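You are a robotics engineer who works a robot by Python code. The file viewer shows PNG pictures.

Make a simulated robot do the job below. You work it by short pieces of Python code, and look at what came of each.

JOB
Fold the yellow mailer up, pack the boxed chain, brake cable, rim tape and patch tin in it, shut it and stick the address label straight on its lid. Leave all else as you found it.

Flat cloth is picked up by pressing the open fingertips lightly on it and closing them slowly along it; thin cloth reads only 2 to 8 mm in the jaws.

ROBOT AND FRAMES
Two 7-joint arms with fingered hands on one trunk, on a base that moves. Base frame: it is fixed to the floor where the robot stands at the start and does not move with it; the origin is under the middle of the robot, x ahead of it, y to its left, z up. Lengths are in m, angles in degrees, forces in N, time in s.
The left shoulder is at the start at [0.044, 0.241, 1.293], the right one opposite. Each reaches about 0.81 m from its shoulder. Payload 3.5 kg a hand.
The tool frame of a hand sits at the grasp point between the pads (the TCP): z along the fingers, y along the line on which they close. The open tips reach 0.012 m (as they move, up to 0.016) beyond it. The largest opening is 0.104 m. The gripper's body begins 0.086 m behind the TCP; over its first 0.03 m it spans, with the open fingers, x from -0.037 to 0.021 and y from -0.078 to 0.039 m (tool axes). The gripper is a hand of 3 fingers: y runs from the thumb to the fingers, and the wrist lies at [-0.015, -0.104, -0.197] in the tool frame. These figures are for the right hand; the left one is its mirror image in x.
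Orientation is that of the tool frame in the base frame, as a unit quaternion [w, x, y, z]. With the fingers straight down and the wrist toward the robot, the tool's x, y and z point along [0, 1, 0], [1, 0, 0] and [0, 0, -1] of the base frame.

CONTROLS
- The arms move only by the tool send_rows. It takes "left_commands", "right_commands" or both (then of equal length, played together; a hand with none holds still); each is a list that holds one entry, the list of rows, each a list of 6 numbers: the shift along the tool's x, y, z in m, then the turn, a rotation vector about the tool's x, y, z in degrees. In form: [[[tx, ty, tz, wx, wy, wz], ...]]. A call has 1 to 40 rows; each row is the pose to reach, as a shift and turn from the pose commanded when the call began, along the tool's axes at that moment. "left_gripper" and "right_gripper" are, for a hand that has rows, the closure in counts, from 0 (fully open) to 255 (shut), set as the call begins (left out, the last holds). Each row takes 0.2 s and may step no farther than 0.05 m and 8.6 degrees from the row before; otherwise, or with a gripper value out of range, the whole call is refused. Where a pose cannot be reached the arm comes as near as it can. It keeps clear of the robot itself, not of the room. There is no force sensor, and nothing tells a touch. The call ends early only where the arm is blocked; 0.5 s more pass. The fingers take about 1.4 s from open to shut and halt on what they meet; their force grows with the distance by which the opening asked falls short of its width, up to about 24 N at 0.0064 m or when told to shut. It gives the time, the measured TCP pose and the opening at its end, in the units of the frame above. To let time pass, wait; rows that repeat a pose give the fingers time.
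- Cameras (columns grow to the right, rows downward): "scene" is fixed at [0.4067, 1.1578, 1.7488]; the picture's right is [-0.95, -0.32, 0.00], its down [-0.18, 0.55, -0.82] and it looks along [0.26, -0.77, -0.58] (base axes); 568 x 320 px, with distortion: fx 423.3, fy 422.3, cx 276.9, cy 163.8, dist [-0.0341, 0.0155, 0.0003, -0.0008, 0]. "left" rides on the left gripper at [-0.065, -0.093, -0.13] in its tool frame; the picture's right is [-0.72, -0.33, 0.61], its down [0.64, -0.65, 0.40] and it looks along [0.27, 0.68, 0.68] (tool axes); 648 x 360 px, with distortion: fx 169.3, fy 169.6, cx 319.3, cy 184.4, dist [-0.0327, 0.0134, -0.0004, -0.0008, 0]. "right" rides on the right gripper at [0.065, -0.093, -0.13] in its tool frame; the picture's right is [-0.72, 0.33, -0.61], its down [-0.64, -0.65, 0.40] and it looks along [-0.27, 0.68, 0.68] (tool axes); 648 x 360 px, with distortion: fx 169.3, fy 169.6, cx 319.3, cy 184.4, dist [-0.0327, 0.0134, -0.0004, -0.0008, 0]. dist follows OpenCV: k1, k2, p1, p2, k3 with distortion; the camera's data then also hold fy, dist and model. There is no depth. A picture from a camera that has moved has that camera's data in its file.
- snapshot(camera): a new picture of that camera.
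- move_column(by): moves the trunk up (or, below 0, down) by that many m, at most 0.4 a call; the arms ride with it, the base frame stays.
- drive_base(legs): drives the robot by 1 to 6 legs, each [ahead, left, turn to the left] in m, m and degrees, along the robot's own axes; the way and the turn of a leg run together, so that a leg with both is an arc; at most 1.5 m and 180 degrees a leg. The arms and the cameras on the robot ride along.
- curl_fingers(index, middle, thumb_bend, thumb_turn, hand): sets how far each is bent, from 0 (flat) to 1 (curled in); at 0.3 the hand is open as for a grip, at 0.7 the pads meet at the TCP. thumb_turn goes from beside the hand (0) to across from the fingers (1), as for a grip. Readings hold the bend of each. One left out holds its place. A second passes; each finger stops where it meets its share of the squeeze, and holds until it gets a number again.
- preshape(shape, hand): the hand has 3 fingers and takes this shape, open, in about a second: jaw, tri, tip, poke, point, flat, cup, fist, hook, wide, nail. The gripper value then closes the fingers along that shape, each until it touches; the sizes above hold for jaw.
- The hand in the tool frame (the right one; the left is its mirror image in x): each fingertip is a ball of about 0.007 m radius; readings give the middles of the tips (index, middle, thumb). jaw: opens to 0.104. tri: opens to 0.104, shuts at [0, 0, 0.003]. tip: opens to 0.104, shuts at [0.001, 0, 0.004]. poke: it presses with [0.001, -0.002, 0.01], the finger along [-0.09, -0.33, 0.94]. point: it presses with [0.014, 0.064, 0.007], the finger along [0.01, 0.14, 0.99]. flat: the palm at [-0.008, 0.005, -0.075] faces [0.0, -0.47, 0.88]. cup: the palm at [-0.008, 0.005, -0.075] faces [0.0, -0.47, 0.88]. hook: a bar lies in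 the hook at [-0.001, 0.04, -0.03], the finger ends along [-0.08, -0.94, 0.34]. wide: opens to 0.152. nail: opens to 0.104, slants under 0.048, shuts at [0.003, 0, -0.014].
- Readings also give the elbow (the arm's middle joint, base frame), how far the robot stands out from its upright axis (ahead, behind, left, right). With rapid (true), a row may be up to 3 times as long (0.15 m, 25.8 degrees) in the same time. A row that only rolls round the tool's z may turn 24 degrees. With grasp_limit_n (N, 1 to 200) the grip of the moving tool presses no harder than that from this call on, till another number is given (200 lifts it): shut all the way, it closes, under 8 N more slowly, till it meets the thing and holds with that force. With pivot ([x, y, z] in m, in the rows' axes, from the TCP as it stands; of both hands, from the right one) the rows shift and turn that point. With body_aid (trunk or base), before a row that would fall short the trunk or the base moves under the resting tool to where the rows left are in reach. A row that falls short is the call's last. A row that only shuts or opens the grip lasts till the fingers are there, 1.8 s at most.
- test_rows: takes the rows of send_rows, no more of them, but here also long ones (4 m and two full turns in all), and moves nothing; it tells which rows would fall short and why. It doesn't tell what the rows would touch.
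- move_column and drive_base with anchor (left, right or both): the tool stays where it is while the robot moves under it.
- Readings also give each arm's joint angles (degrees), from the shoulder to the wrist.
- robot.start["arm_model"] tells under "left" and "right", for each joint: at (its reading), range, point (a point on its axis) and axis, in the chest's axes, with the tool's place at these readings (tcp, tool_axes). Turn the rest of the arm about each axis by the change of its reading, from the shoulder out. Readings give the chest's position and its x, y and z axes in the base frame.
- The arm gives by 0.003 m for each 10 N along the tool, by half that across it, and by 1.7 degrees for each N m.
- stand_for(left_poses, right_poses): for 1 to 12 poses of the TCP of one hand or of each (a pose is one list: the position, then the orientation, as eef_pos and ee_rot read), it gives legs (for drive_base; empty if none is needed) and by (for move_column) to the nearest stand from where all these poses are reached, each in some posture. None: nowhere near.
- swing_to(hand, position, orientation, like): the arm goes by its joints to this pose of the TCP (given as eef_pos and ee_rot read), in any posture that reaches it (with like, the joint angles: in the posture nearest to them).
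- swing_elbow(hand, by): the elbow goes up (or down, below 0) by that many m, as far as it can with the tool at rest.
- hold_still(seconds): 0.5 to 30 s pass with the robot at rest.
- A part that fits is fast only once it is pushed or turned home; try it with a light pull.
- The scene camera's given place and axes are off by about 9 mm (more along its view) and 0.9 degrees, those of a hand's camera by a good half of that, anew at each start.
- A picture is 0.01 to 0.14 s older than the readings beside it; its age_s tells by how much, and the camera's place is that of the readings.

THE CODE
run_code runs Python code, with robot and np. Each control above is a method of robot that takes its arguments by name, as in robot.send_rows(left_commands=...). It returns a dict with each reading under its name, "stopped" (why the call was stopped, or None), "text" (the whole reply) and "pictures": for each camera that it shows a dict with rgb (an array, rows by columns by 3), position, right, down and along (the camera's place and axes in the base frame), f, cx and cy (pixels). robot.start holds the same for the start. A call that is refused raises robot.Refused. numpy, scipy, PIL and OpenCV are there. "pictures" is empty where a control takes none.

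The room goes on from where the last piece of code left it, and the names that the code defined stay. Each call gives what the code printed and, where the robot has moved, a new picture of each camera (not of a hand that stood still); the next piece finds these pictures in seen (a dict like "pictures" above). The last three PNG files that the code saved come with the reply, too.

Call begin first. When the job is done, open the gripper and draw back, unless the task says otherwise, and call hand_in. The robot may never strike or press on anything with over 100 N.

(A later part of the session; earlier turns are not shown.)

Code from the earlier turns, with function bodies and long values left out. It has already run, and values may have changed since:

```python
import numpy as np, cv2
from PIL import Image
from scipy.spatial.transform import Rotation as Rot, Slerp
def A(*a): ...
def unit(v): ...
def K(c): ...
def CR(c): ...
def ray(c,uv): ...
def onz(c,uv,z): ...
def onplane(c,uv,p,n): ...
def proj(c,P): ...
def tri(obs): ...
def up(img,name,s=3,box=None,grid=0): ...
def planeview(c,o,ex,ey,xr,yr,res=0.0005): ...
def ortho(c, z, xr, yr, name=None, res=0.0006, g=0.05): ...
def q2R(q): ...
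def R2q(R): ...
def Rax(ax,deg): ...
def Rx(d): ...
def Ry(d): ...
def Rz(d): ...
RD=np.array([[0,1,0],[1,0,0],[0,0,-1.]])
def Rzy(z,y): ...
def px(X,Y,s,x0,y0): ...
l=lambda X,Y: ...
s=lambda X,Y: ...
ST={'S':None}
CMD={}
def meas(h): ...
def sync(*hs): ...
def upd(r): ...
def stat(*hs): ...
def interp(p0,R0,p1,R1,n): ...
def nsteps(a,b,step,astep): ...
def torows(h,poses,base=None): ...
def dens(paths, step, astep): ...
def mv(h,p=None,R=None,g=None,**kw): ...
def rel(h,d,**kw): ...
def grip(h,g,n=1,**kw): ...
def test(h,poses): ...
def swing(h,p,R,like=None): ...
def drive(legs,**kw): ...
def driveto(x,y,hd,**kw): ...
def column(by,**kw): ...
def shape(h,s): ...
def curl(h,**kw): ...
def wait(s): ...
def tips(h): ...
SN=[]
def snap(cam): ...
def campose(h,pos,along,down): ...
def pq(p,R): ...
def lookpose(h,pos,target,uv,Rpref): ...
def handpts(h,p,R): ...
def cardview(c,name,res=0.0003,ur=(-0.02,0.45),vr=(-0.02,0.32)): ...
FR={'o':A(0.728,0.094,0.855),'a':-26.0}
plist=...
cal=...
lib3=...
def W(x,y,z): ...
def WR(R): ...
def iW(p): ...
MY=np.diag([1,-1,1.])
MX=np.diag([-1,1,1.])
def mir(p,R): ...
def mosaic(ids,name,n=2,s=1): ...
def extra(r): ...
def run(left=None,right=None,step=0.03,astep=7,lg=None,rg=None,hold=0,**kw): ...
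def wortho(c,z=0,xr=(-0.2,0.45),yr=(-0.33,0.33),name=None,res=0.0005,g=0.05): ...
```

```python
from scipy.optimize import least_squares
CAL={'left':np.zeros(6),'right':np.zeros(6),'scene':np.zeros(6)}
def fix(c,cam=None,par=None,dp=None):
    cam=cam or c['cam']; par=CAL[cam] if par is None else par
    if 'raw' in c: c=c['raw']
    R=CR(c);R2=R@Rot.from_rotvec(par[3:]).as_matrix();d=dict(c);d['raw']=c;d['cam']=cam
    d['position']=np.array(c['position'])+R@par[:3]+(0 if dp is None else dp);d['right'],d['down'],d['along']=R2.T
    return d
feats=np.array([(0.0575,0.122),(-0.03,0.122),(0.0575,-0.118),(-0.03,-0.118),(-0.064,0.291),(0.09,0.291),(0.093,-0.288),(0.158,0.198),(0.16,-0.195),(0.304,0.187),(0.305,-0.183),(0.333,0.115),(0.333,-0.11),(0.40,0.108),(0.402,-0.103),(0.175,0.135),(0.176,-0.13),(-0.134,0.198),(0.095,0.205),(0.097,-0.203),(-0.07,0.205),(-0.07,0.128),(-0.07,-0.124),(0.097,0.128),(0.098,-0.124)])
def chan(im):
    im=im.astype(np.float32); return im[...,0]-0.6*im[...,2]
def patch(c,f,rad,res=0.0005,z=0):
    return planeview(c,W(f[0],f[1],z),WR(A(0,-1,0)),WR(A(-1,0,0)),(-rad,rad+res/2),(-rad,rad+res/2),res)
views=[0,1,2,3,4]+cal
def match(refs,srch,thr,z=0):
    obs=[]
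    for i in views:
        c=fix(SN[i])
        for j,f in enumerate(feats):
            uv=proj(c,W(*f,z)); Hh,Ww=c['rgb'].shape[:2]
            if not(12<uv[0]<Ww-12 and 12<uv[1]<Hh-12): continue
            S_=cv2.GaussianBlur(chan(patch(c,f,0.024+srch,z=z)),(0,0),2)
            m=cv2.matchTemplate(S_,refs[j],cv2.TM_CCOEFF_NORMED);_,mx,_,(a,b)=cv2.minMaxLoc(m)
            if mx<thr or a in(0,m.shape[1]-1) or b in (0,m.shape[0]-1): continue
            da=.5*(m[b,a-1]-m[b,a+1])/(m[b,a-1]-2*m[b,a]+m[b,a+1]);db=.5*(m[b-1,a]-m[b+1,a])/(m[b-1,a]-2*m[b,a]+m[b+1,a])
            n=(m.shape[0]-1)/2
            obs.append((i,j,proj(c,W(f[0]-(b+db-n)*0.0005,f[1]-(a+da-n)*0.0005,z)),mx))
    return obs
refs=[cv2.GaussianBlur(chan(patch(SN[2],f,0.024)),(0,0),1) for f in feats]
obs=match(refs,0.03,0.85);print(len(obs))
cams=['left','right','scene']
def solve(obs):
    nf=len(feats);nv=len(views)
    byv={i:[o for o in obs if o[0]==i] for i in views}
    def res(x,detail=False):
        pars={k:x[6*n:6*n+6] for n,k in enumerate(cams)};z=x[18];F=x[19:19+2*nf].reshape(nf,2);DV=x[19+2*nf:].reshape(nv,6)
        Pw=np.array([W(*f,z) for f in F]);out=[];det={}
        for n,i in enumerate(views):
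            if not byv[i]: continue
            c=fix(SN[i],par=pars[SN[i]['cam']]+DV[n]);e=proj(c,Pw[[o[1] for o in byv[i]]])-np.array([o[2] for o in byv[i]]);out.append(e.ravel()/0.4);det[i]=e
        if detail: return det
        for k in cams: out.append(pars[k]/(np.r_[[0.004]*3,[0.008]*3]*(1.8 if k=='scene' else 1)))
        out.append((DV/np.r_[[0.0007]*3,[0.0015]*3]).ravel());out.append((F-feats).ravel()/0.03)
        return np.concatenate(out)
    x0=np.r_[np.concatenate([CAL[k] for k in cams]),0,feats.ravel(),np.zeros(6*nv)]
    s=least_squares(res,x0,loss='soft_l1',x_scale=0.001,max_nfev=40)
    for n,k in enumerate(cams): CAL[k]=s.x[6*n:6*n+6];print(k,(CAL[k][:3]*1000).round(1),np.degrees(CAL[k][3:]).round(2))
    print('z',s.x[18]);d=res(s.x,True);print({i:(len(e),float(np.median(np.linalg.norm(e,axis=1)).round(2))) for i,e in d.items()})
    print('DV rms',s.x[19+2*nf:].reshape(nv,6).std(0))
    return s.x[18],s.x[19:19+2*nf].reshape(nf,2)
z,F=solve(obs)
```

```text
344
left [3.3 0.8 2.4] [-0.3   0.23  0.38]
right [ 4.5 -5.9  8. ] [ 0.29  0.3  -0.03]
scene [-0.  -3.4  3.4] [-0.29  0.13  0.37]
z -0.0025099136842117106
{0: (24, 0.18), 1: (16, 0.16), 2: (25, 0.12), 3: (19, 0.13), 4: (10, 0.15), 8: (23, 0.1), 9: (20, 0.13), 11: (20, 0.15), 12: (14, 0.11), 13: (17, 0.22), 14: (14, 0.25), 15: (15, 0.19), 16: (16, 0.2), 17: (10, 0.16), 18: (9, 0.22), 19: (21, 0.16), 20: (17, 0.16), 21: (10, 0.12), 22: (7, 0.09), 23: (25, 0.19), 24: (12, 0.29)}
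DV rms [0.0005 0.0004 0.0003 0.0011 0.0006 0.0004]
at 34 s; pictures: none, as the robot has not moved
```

```python
FR['o'][2]+=z; feats=F.copy()
refs=[]
for j,f in enumerate(feats):
    ps=[chan(patch(fix(SN[o[0]]),f,0.024)) for o in obs if o[1]==j]
    ps=[(p-p.mean())/p.std() for p in ps]
    refs.append(cv2.GaussianBlur(np.median(ps,0).astype(np.float32),(0,0),1))
obs=match(refs,0.006,0.93);print(len(obs))
z,F=solve(obs); FR['o'][2]+=z; feats=F.copy(); print(FR); print(feats[:4])
ims=[]
for i in cal:
    c=fix(SN[i]); im=wortho(c,g=0,res=0.0004).astype(np.float32)
    c2=dict(c); m=np.ones(c['rgb'].shape,np.uint8)*255
    poly=np.array([[0,160],[90,165],[255,130],[320,170],[310,200],[365,285],[340,300],[225,230],[130,360],[0,360]]) if c['cam']=='left' else np.array([[648,190],[540,190],[375,140],[312,178],[325,210],[260,295],[285,315],[405,260],[510,360],[648,360]])
    cv2.fillPoly(m,[poly],(0,0,0));c2['rgb']=m
    mm=wortho(c2,g=0,res=0.0004)[...,0]>250
    Xg,Yg=np.meshgrid(np.linspace(0.45,-0.2,im.shape[0]),np.linspace(0.33,-0.33,im.shape[1]),indexing='ij')
    pc=iW(c['position']);d2=(Xg-pc[0])**2+(Yg-pc[1])**2+pc[2]**2
    w=mm*(pc[2]/d2**1.5)**3
    ims.append((im,w))
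M=sum(i*w[...,None] for i,w in ims)/(sum(w for i,w in ims)[...,None]+1e-9)
M=M.astype(np.uint8); Image.fromarray(M).save('a.png'); print(M.shape)
```

```text
357
left [3.4 1.  3.1] [-0.26  0.26  0.34]
right [ 4.3 -5.9  8.3] [ 0.33  0.32 -0.04]
scene [-0.6 -3.   4.3] [-0.28  0.14  0.36]
z -0.00013610387844665398
{0: (22, 0.16), 1: (21, 0.14), 2: (23, 0.1), 3: (18, 0.11), 4: (11, 0.09), 8: (23, 0.07), 9: (21, 0.09), 11: (20, 0.15), 12: (16, 0.09), 13: (15, 0.11), 14: (15, 0.16), 15: (14, 0.09), 16: (15, 0.14), 17: (11, 0.13), 18: (10, 0.17), 19: (20, 0.07), 20: (19, 0.11), 21: (10, 0.11), 22: (8, 0.09), 23: (22, 0.14), 24: (23, 0.23)}
DV rms [0.0004 0.0004 0.0006 0.0012 0.0006 0.0005]
{'o': array([0.728 , 0.094 , 0.8524]), 'a': -26.0}
[[ 0.0549  0.121 ]
 [-0.032   0.1216]
 [ 0.0521 -0.1164]
 [-0.035  -0.1162]]
(1625, 1650, 3)
at 34 s; pictures: a.png
```

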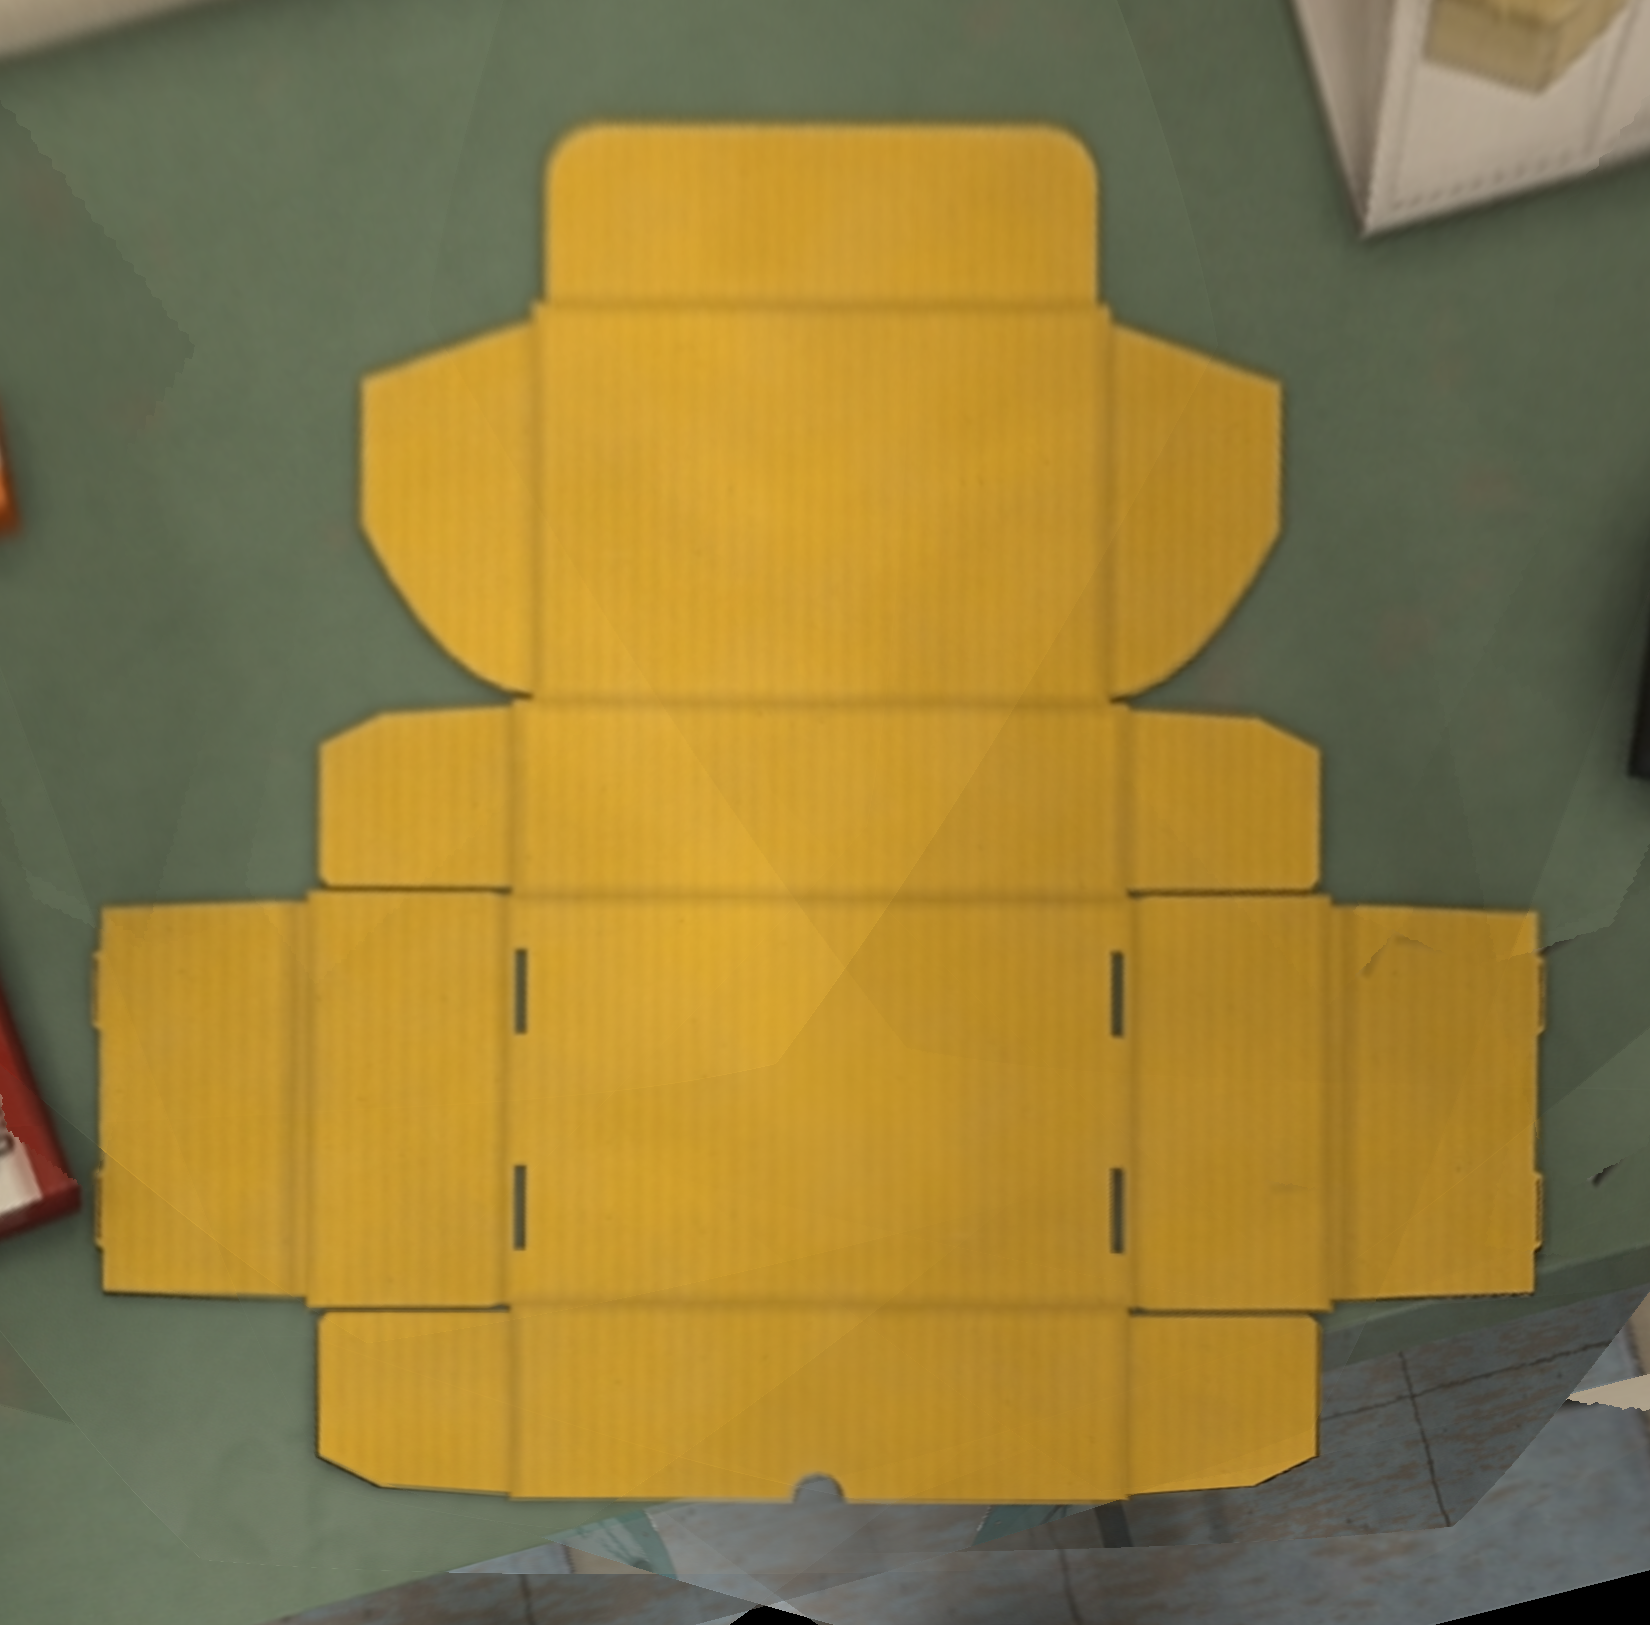

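```python
o=W(0.0096,0.0022,0); o[2]=0.8505; FR={'o':o,'a':-26.29}; print(FR)
import pickle; pickle.dump({'CAL':CAL,'FR':FR},open('cal.pkl','wb'))
_snap=snap
def snap(cam): 
    c=_snap(cam); d=fix(c); SN[c['id']]=d; return d
for i,c in enumerate(SN): SN[i]=fix(c)
pl,Rl=lookpose('left',W(0.0,0.10,0.24),W(0.03,-0.09,0.21),(470,130),WR(Rz(-30)@Rx(-30)@RD))
print(iW(pl),Rz(-FR['a'])@Rl, iW(handpts('left',pl,Rl)))
test('left',[(pl,Rl)]); test('right',[(W(0.04,-0.09,0.16),WR(RD))])
```

```text
{'o': array([0.7376, 0.0918, 0.8505]), 'a': -26.29}
[0.0962 0.0135 0.1258] [[ 0.383   0.9174 -0.108 ]
 [ 0.601  -0.3362 -0.7251]
 [-0.7016  0.2128 -0.6801]] [[ 0.1593 -0.0173  0.1339]
 [ 0.0327  0.0291  0.1045]
 [ 0.1647  0.019   0.1679]
 [ 0.1437  0.0726  0.2023]
 [ 0.0278  0.2004  0.2271]]
every row is in reach
left fingertips at the last pose, as now bent (base frame): [[0.864, 0.016, 0.989], [0.875, 0.021, 0.977], [0.79, 0.102, 0.961]]
every row is in reach
right fingertips at the last pose, as now bent (base frame): [[0.789, -0.026, 1.009], [0.781, -0.042, 1.008], [0.679, 0.021, 1.009]]
at 36 s; pictures: scene
```

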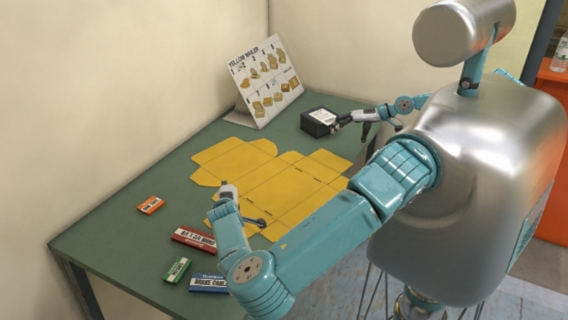

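```python
shape('left','fist')
run(left=[(W(0.03,0.22,0.16),WR(RD)),(pl+WR(A(0,0.01,0)),Rl)],right=[(W(0.0,-0.2,0.16),WR(RD)),(W(0.04,-0.09,0.16),WR(RD))],hold=1); stat()
def sideview(c,h='right',res=0.0003,yr=(-0.13,0.13),zr=(-0.16,0.04)):
    p,R=meas(h)
    im=planeview(c,p,R[:,1],R[:,2],yr,zr,res)[:,::-1].copy()
    for y in np.arange(-0.12,0.13,0.02):
        X=int((yr[1]-y)/res);cv2.line(im,(X,0),(X,im.shape[0]),(0,0,200),1) if abs(y)<1e-6 else cv2.line(im,(X,0),(X,15),(0,0,200),1);cv2.putText(im,'%d'%round(y*1000),(X+2,26),0,.4,(255,0,0),1)
    for z in np.arange(-0.14,0.04,0.02):
        Y=int((z-zr[0])/res);cv2.line(im,(0,Y),(im.shape[1] if abs(z)<1e-6 else 15,Y),(0,0,200),1);cv2.putText(im,'%d'%round(z*1000),(16,Y+4),0,.4,(255,0,0),1)
    for t in ST['S'][h+'_fingertips']:
        cv2.circle(im,(int((yr[1]-t[1])/res),int((t[2]-zr[0])/res)),int(0.007/res),(255,0,0),1)
    return im
ims=[]
def rec(tag):
    c=snap('left');S=ST['S'];print(tag,S['right_bend'],S['right_fingertips'],S['right_finger_gap']);im=sideview(c);cv2.putText(im,tag,(300,60),0,1,(255,0,0),2);ims.append(im)
rec('jaw')
grip('right',255);rec('jaw shut')
shape('right','nail');grip('right',160);rec('nail160')
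shape('right','point');rec('point')
mosaic(ims,'a.png')
```

```text
KEYS: {"left joints allow a turn about the tool's z of": [10.0, -90.0], "right joints allow a turn about the tool's z of": [80.0, -100.0]}
left p [0.8337 0.0692 0.9754] err mm [-0.5 -1.1 -0.9] ang 0.2 gap 0.0002 fist j [52.8, 7.2, -26.7, 42.7, 84.1, -50.1, -21.0] elb [0.6302, 0.4314, 1.1161]
right p [ 0.7318 -0.0052  1.0114] err mm [-1.8  1.4  0.9] ang 0.3 gap 0.0966 jaw j [54.6, 13.3, -48.7, 88.3, 18.8, -87.6, 46.3] elb [0.3866, -0.0689, 1.1155]
jaw [0.31, 0.3, 0.33, 0.97] [[0.0056, 0.0585, 0.0029], [-0.0106, 0.0591, 0.004], [-0.0001, -0.0602, 0.0023]] 0.0966
KEYS: {"right joints allow a turn about the tool's z of": [80.0, -100.0]}
jaw shut [0.7, 0.71, 0.7, 1.0] [[0.0047, 0.0034, 0.0039], [-0.0109, 0.0022, 0.0042], [-0.0015, -0.005, 0.0035]] 0.0001
KEYS: {"right joints allow a turn about the tool's z of": [80.0, -100.0]}
nail160 [0.66, 0.93, 0.44, 1.0] [[0.0006, 0.0253, -0.0132], [-0.0087, -0.0044, -0.0464], [0.0024, -0.027, -0.0153]] 0.0386
point [0.28, 0.97, 1.0, 0.64] [[0.0137, 0.0642, 0.0001], [-0.01, -0.0087, -0.0531], [0.0188, 0.0344, -0.0278]] 0.0
at 52 s; pictures: scene, right, left, a.png
```

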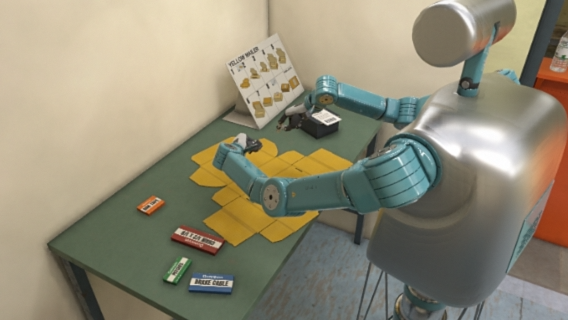

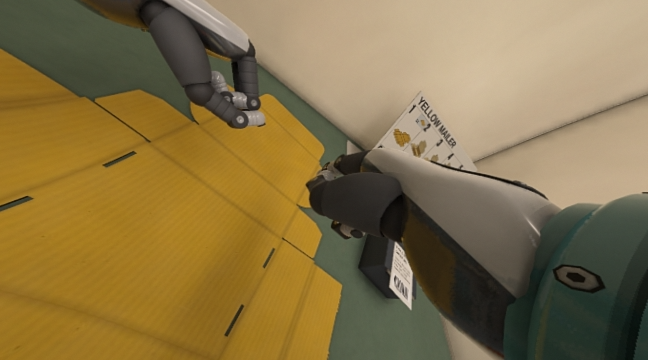

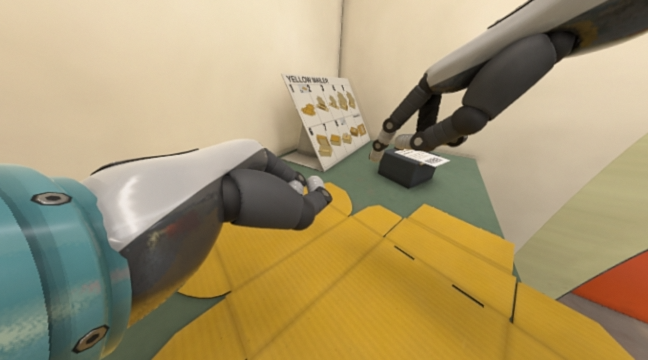

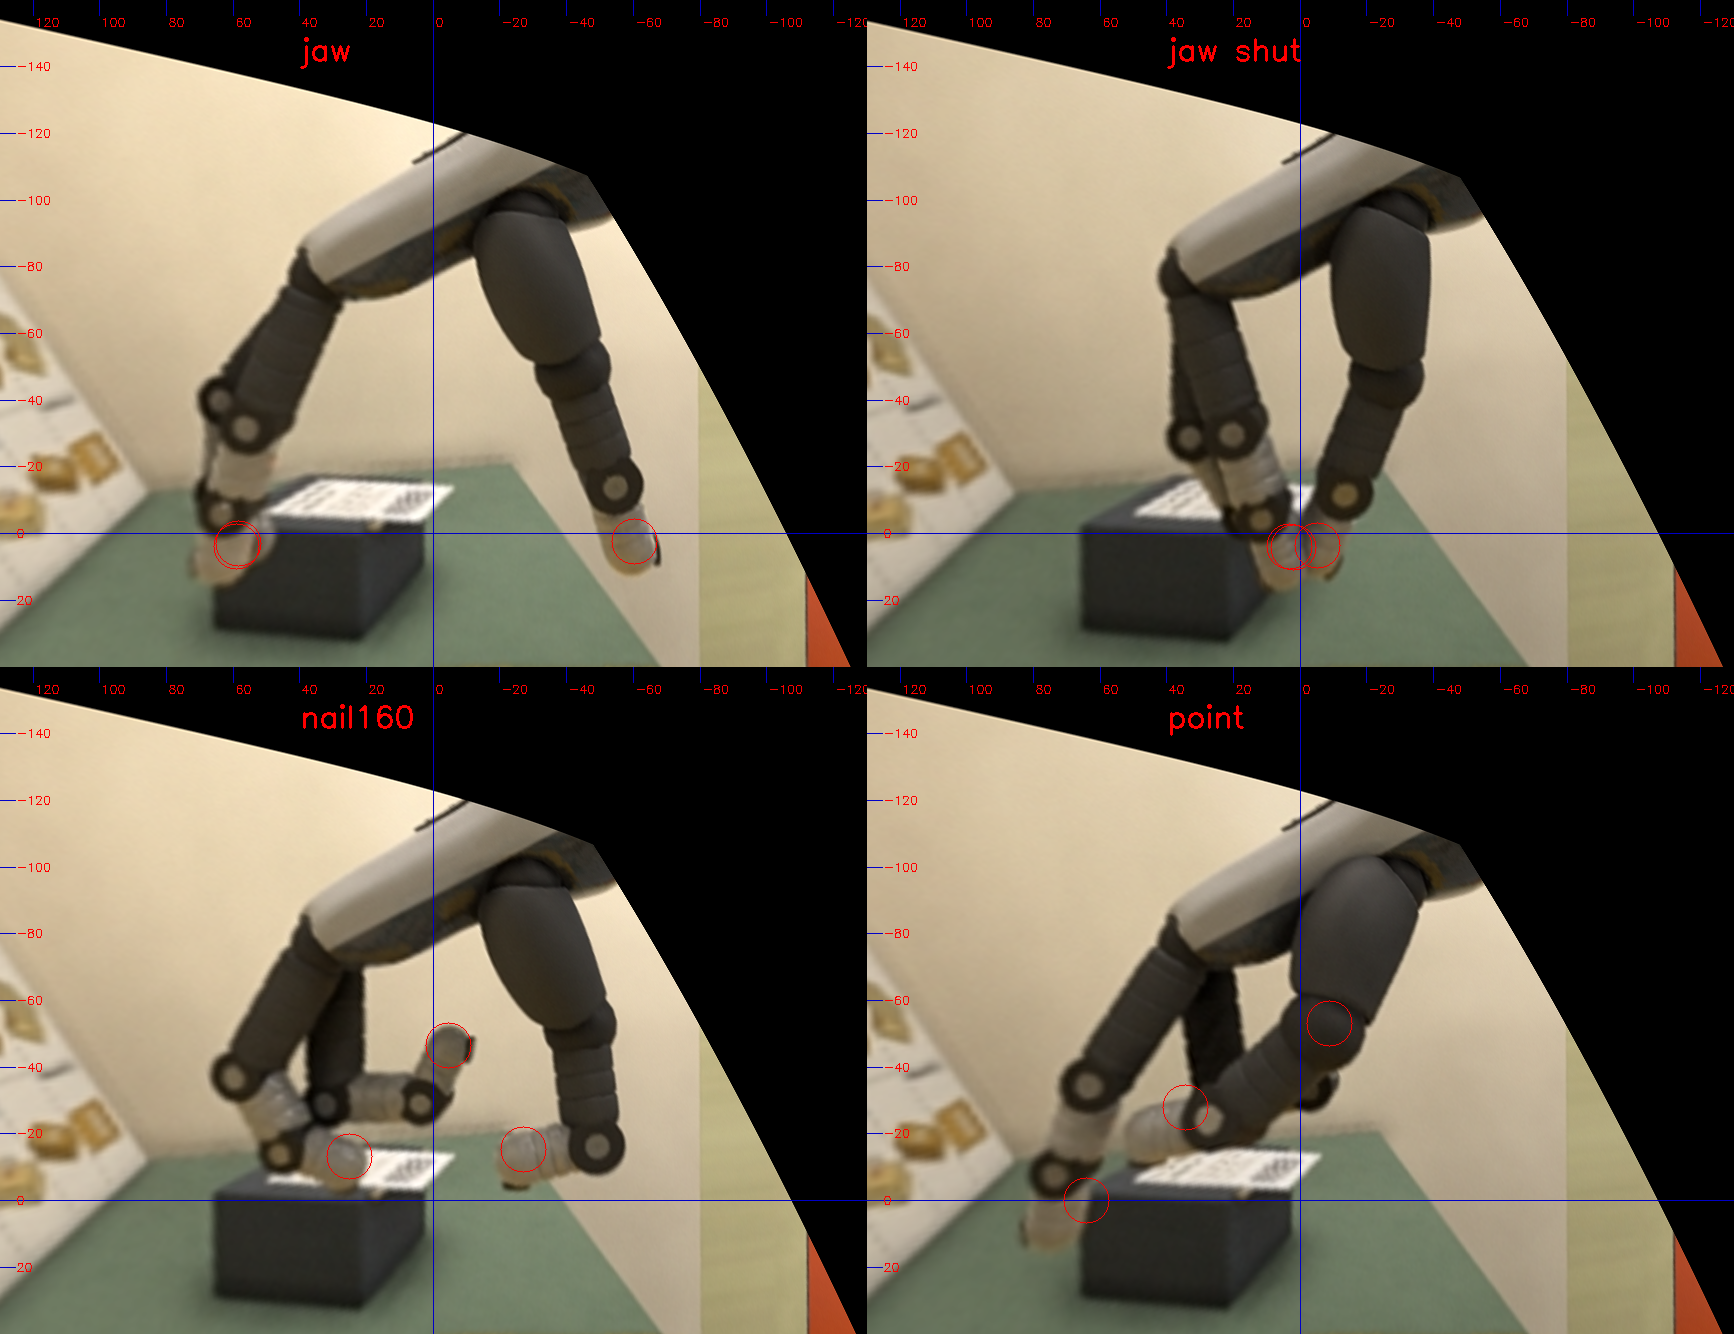

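```python
lib4 = r'''
_run=run
def run(left=None,right=None,step=0.03,astep=7,lg=None,rg=None,hold=0,tol=0.006,**kw):
    paths={h:v for h,v in (('left',left),('right',right)) if v is not None}
    D=dens(paths,step,astep)
    for h in D: D[h]+=[D[h][-1]]*hold
    n=len(next(iter(D.values())));r=None
    for i in range(0,n,40):
        a=dict(kw)
        for h in D:
            a[h+'_commands']=[torows(h,D[h][i:i+40])]
            g=lg if h=='left' else rg
            if g is not None and i==0: a[h+'_gripper']=int(g)
        r=upd(robot.send_rows(**a))
        ex=extra(r); nk=[k for k in r if k not in robot.start and 'allow a turn' not in k]
        if ex: print('TEXT:',ex)
        if nk: print('KEYS:',{k:r[k] for k in nk})
        for h in D: CMD[h]=D[h][min(i+39,n-1)]
        bad=[h for h in D if np.linalg.norm(meas(h)[0]-CMD[h][0])>tol or np.degrees(Rot.from_matrix(meas(h)[1].T@CMD[h][1]).magnitude())>2.5*tol/0.006]
        if r.get('stopped') or bad or any('short' in k for k in nk):
            print('OFF',bad); stat(*D.keys()); sync(*D.keys()); ST['ok']=False; raise RuntimeError('move not completed')
    ST['ok']=True
    return r
HX,HY,HH=0.0814,0.1248,0.078
PAN={}
def addp(n,par,hp,ax,poly): PAN[n]=dict(par=par,hp=A(*hp,0.001),ax=A(*ax,0),poly=np.array([[*p,0.001] for p in poly],float))
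addp('floor',None,(0,0),(1,0),[(-HX,-HY),(-HX,HY),(HX,HY),(HX,-HY)])
addp('front','floor',(-HX,0),(0,1),[(-HX,-.1228),(-HX,.1228),(-.160,.1228),(-.160,-.1228)])
addp('back','floor',(HX,0),(0,-1),[(HX,-.1228),(HX,.1228),(.1596,.1228),(.1596,-.1228)])
addp('lid','back',(.1596,0),(0,-1),[(.1596,-.115),(.1596,.115),(.3188,.115),(.3188,-.115)])
addp('tuck','lid',(.3188,0),(0,-1),[(.3188,-.1104),(.3188,.1104),(.372,.1104),(.385,.105),(.391,.091),(.391,-.091),(.385,-.105),(.372,-.1104)])
for s,t in ((1,'L'),(-1,'R')):
    ear=[(.0845,.1228),(.0845,.2003),(.142,.2003),(.1545,.1755),(.1575,.1228)]
    addp('fe'+t,'front',(0,s*.1228),(s,0),[(-x,s*y) for x,y in ear])
    addp('be'+t,'back',(0,s*.1228),(s,0),[(x,s*y) for x,y in ear])
    addp('dust'+t,'lid',(0,s*.115),(s,0),[(x,s*y) for x,y in [(.162,.115),(.167,.133),(.19,.160),(.230,.184),(.288,.184),(.3115,.115)]])
    addp('side'+t,'floor',(0,s*HY),(s,0),[(-.0826,s*HY),(.0826,s*HY),(.0826,s*.204),(-.0826,s*.204)])
    addp('strip'+t,'side'+t,(0,s*.204),(s,0),[(-.079,s*.204),(.079,s*.204),(.079,s*.2105),(-.079,s*.2105)])
    addp('in'+t,'strip'+t,(0,s*.2105),(s,0),[(-.079,s*.2105),(.079,s*.2105),(.0765,s*.287),(-.0765,s*.287)])
BOX={k:0. for k in PAN if k!='floor'}; BOX.update(x=0.,y=0.,z=0.,yaw=0.,pitch=0.,roll=0.)
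def panT(n,B=None):
    B=B or BOX;p=PAN[n]
    if p['par'] is None: return WR(Rz(B['yaw'])@Ry(B['pitch'])@Rx(B['roll'])),W(B['x'],B['y'],B['z'])
    R0,t0=panT(p['par'],B);R=Rax(p['ax'],B[n]);return R0@R,R0@(p['hp']-R@p['hp'])+t0
def panP(n,pt,B=None): R,t=panT(n,B);return np.array(pt,float)@R.T+t
def poly(n,B=None): return panP(n,PAN[n]['poly'],B)
SLOTS=[[(a*.026,s*.1194,.002),(a*.060,s*.1194,.002)] for a in (1,-1) for s in (1,-1)]
def overlay(c,B=None,s=2,box=None,names=None,name=None,pts=None):
    im=cv2.resize(np.ascontiguousarray(c['rgb']),None,fx=s,fy=s,interpolation=cv2.INTER_CUBIC);ov=im.copy()
    def line(a,b,col):
        uv=proj(c,np.linspace(a,b,12));uv=(uv+.5)*s-.5
        for u,v in zip(uv[:-1],uv[1:]):
            if min(u[0],v[0])>-3000 and max(abs(u).max(),abs(v).max())<9000: cv2.line(ov,tuple((u*16).astype(int)),tuple((v*16).astype(int)),col,1,cv2.LINE_AA,4)
    for n in (PAN if names is None else names):
        P=poly(n,B)
        for a,b in zip(P,np.roll(P,-1,0)): line(a,b,(0,0,255))
    if names is None or 'floor' in names:
        for a,b in SLOTS: line(panP('floor',a,B),panP('floor',b,B),(255,0,0))
    if pts is not None:
        for u in (proj(c,np.array(pts).reshape(-1,3))+.5)*s-.5:
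            if abs(u).max()<5000: cv2.circle(ov,tuple(u.astype(int)),3,(255,0,0),-1)
    im=cv2.addWeighted(im,.35,ov,.65,0)
    if box is not None: im=im[int(box[1]*s):int(box[3]*s),int(box[0]*s):int(box[2]*s)]
    if name: Image.fromarray(im).save(name)
    return im
def tippose(h,pw,Rw,off):
    # pw: point in W frame, Rw: orientation in W frame, off: point in the right hand's tool frame
    off=np.array(off,float)*(A(1,1,1) if h=='right' else A(-1,1,1));R=WR(Rw);return W(*pw)-R@off,R
def HR(yaw=0,pitch=0,roll=0): return Rz(yaw)@Rx(roll)@Ry(-pitch)@RD
def wtips(h): return iW(tips(h))
TP=A(0.0137,0.0642,0.0001)
'''
open('lib4.py','w').write(lib4); exec(lib4)
overlay(SN[-1],name='a.png')
def fw(th,r=0.062,y=-0.075,off=0.0085):
    t=np.radians(th); return A(-HX-r*np.cos(t)-off*np.sin(t),y,0.001+r*np.sin(t)-off*np.cos(t))
pathR=[tippose('right',(-0.21,-0.075,0.06),HR(10,55),TP),tippose('right',(-0.2,-0.075,-0.02),HR(10,60),TP),tippose('right',(-0.146,-0.075,-0.018),HR(10,60),TP)]+[tippose('right',fw(t),HR(10,60-t*0.2),TP) for t in (0,30,60,90,130)]
test('right',pathR)
test('left',[tippose('left',(0.03,0.06,0.009),HR(-35,0),(0,0,0.004))])
```

```text
every row is in reach
right fingertips at the last pose, as now bent (base frame): [[0.661, 0.047, 0.905], [0.568, 0.049, 0.909], [0.624, 0.063, 0.911]]
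every row is in reach
left fingertips at the last pose, as now bent (base frame): [[0.784, 0.134, 0.92], [0.797, 0.143, 0.919], [0.783, 0.107, 0.882]]
at 52 s; pictures: scene, a.png
```

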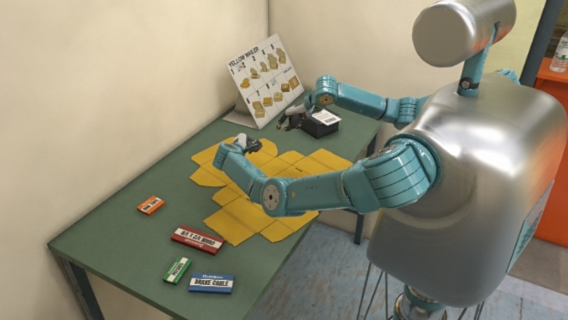

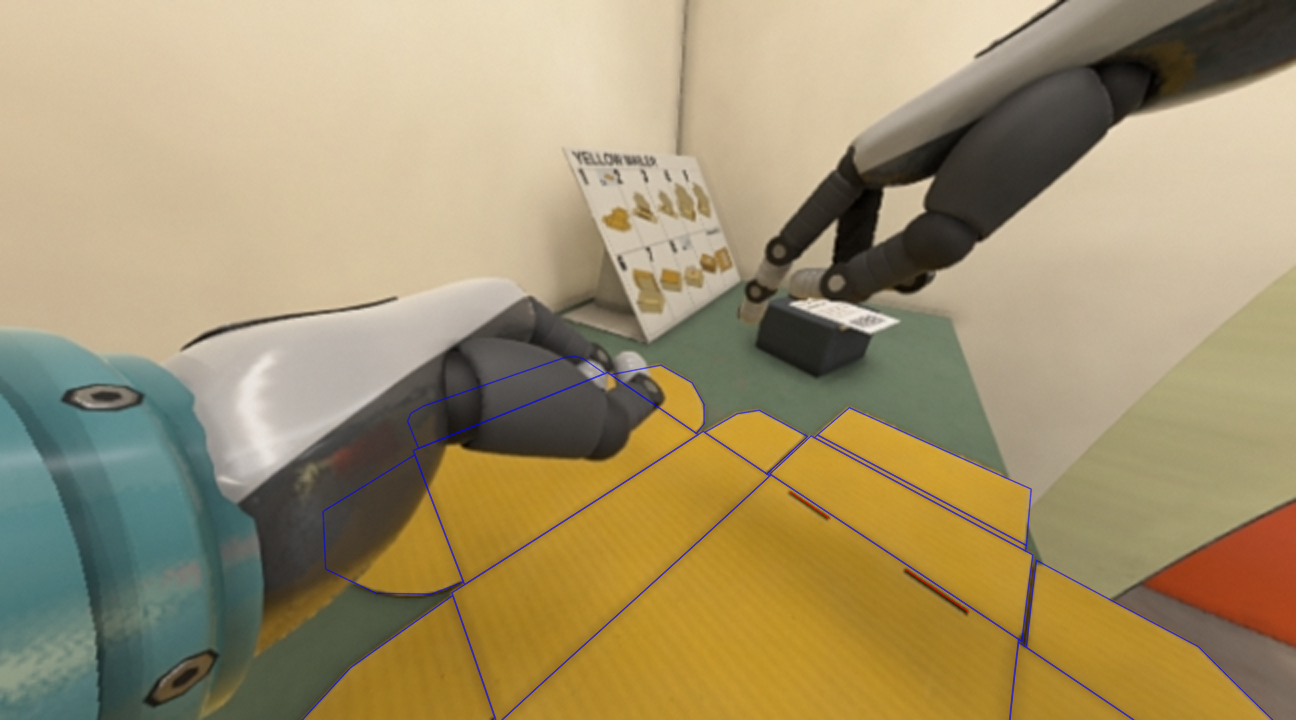

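```python
run(left=[tippose('left',(0.05,0.12,0.13),HR(-35,0),(0,0,0.004))],right=[tippose('right',(-0.12,-0.12,0.15),HR(10,30),TP)])
shape('left','jaw'); grip('left',255)
run(left=[tippose('left',(0.03,0.06,0.06),HR(-35,0),(0,0,0.004)),tippose('left',(0.03,0.06,0.02),HR(-35,0),(0,0,0.004))],right=[pathR[0],pathR[0]]); stat()
for z in (0.014,0.012,0.010,0.009,0.008,0.007):
    mv('left',*tippose('left',(0.03,0.06,z),HR(-35,0),(0,0,0.004)))
    print(z,((meas('left')[0]-CMD['left'][0])*1000).round(1),ST['S']['left_fingertips'],wtips('left')[:,2])
```

```text
left p [0.7909 0.1321 0.8732] err mm [-0.2 -0.2 -1.3] ang 0.1 gap 0.0001 jaw j [46.8, 15.9, -52.2, 70.9, 38.4, -54.0, 4.9] elb [0.6201, 0.4741, 1.088]
right p [0.4754 0.1147 0.8581] err mm [-1.4 -0.   0.1] ang 0.2 gap 0.0961 point j [-2.9, 32.2, -75.4, 99.1, -100.2, -70.0, 115.9] elb [0.1056, -0.0263, 1.023]
0.014 [-0.5 -0.7 -1.6] [[-0.0072, 0.0019, 0.0044], [0.0079, -0.0004, 0.0029], [0.0003, -0.0033, 0.0005]] [0.012  0.0135 0.0159]
0.012 [-0.1 -0.3 -1. ] [[-0.0072, 0.0019, 0.0044], [0.0079, -0.0004, 0.0029], [0.0003, -0.0033, 0.0005]] [0.0106 0.0121 0.0145]
0.01 [-1.  -1.3  0.8] [[-0.0072, 0.0019, 0.0044], [0.0079, -0.0004, 0.0029], [0.0003, -0.0033, 0.0005]] [0.0104 0.0119 0.0143]
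0.009 [-1.  -1.5  1.7] [[-0.0072, 0.0019, 0.0044], [0.0079, -0.0004, 0.0029], [-0.0004, -0.003, 0.002]] [0.0103 0.0118 0.0127]
0.008 [-0.9 -1.7  2.6] [[-0.0072, 0.0019, 0.0044], [0.0079, -0.0004, 0.0029], [-0.0004, -0.003, 0.002]] [0.0102 0.0117 0.0126]
0.007 [-0.9 -1.7  3.6] [[-0.0072, 0.0019, 0.0044], [0.0079, -0.0004, 0.0029], [-0.0004, -0.003, 0.002]] [0.0102 0.0117 0.0126]
at 64 s; pictures: scene, right, left
```

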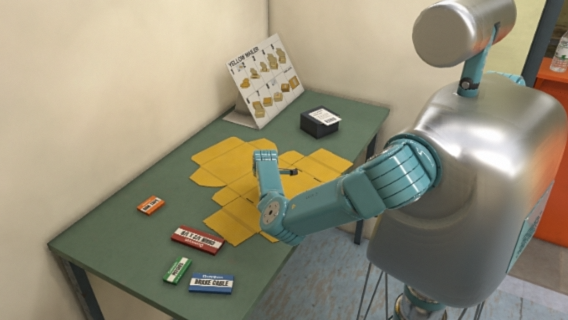

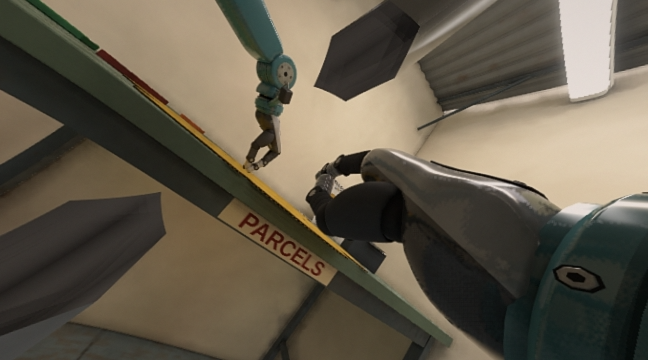

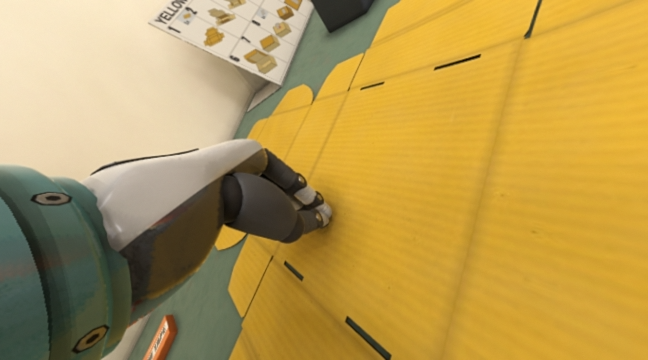

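```python
mv('left',*tippose('left',(0.03,0.06,0.0085),HR(-35,0),(0,0,0.004)))
Y=35
run(right=[tippose('right',(-0.19,-0.10,0.06),HR(Y,50),TP),tippose('right',(-0.19,-0.10,-0.02),HR(Y,55),TP)]); stat()
c=snap('right'); overlay(c,name='a.png')
```

```text
left p [0.7902 0.1306 0.8651] err mm [-0.9 -1.7  2.1] ang 0.1 gap 0.0001 jaw j [46.3, 15.3, -52.3, 69.2, 38.3, -52.3, 4.2] elb [0.6179, 0.4706, 1.085]
right p [0.4893 0.0665 0.7794] err mm [ 0.8 -0.6  1.4] ang 0.3 gap 0.0961 point j [13.5, 37.7, -85.4, 73.4, -119.2, -61.6, 156.3] elb [0.1555, -0.0799, 1.0408]
at 66 s; pictures: scene, right, a.png
```

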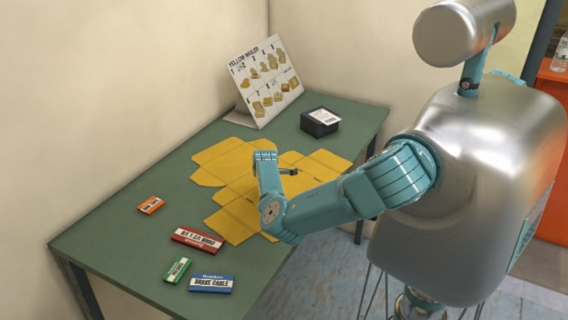

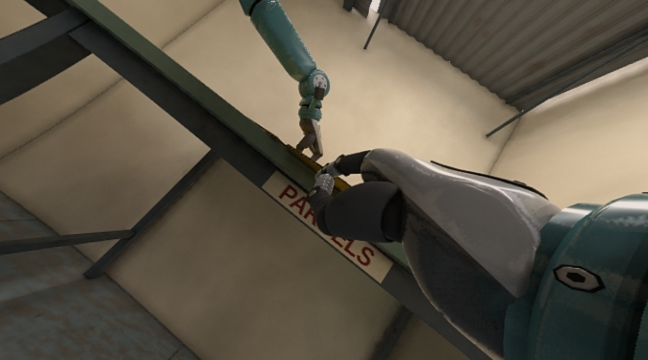

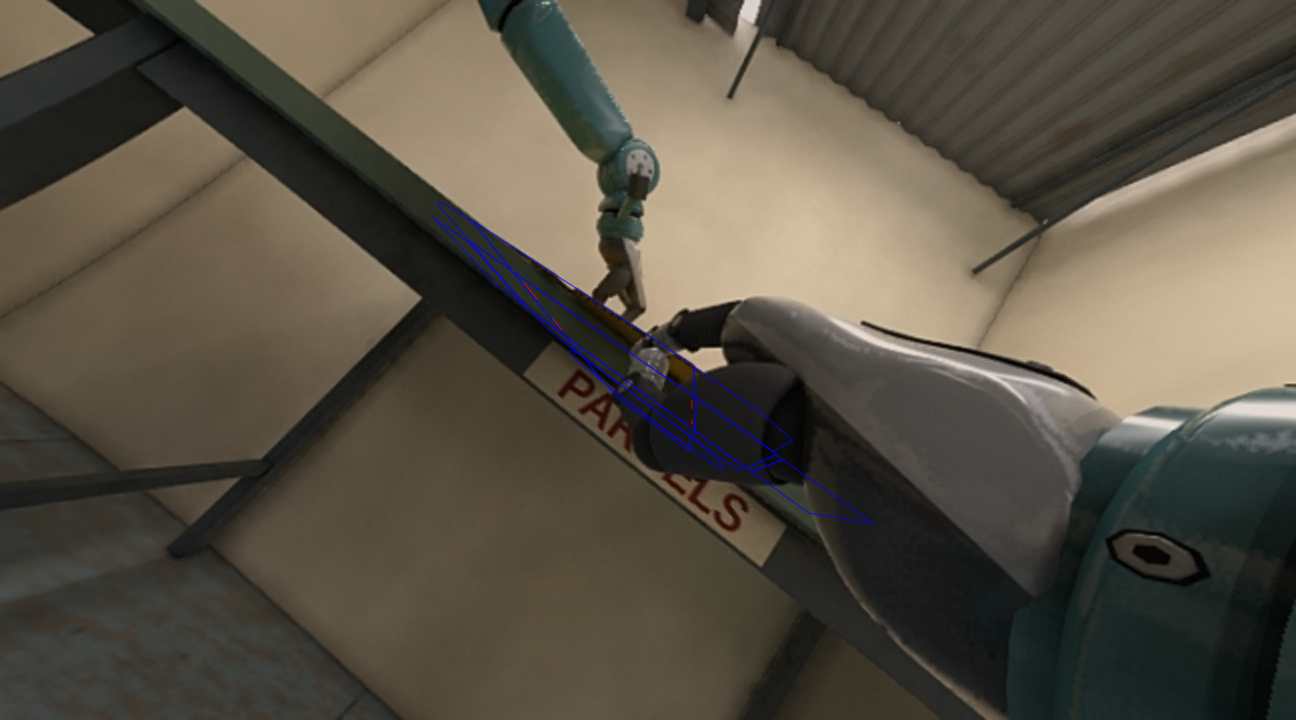

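```python
path=[tippose('right',(-0.146,-0.09,-0.018),HR(Y,55),TP)]+[tippose('right',fw(t,y=-0.09),HR(Y,55-t*0.2),TP) for t in range(0,91,10)]
test('right',path)
run(right=path,step=0.012); stat()
BOX['front']=90
a=overlay(snap('left'),s=1.5);b=overlay(snap('right'),s=1.5)
run(right=[tippose('right',fw(t,y=-0.09),HR(Y,55-t*0.2),TP) for t in range(80,39,-10)]+[tippose('right',(-0.19,-0.1,0.06),HR(Y,45),TP)],step=0.012)
cl=snap('left');cr=snap('right')
mosaic([a,b,overlay(cl,s=1.5),overlay(cr,s=1.5)],'a.png')
```

```text
every row is in reach
right fingertips at the last pose, as now bent (base frame): [[0.615, 0.051, 0.913], [0.53, 0.014, 0.917], [0.574, 0.049, 0.916]]
left p [0.7932 0.1286 0.8705] err mm [ 2.1 -3.7  7.5] ang 0.8 gap 0.0001 jaw j [46.7, 15.3, -52.0, 69.4, 38.4, -52.2, 4.3] elb [0.6201, 0.4709, 1.085]
right p [0.5648 0.0308 0.875 ] err mm [-3.7  1.2  0.1] ang 0.5 gap 0.0961 point j [22.4, 52.0, -71.9, 109.0, -65.4, -25.5, 109.7] elb [0.1568, -0.1445, 1.0977]
at 72 s; pictures: scene, right, a.png
```

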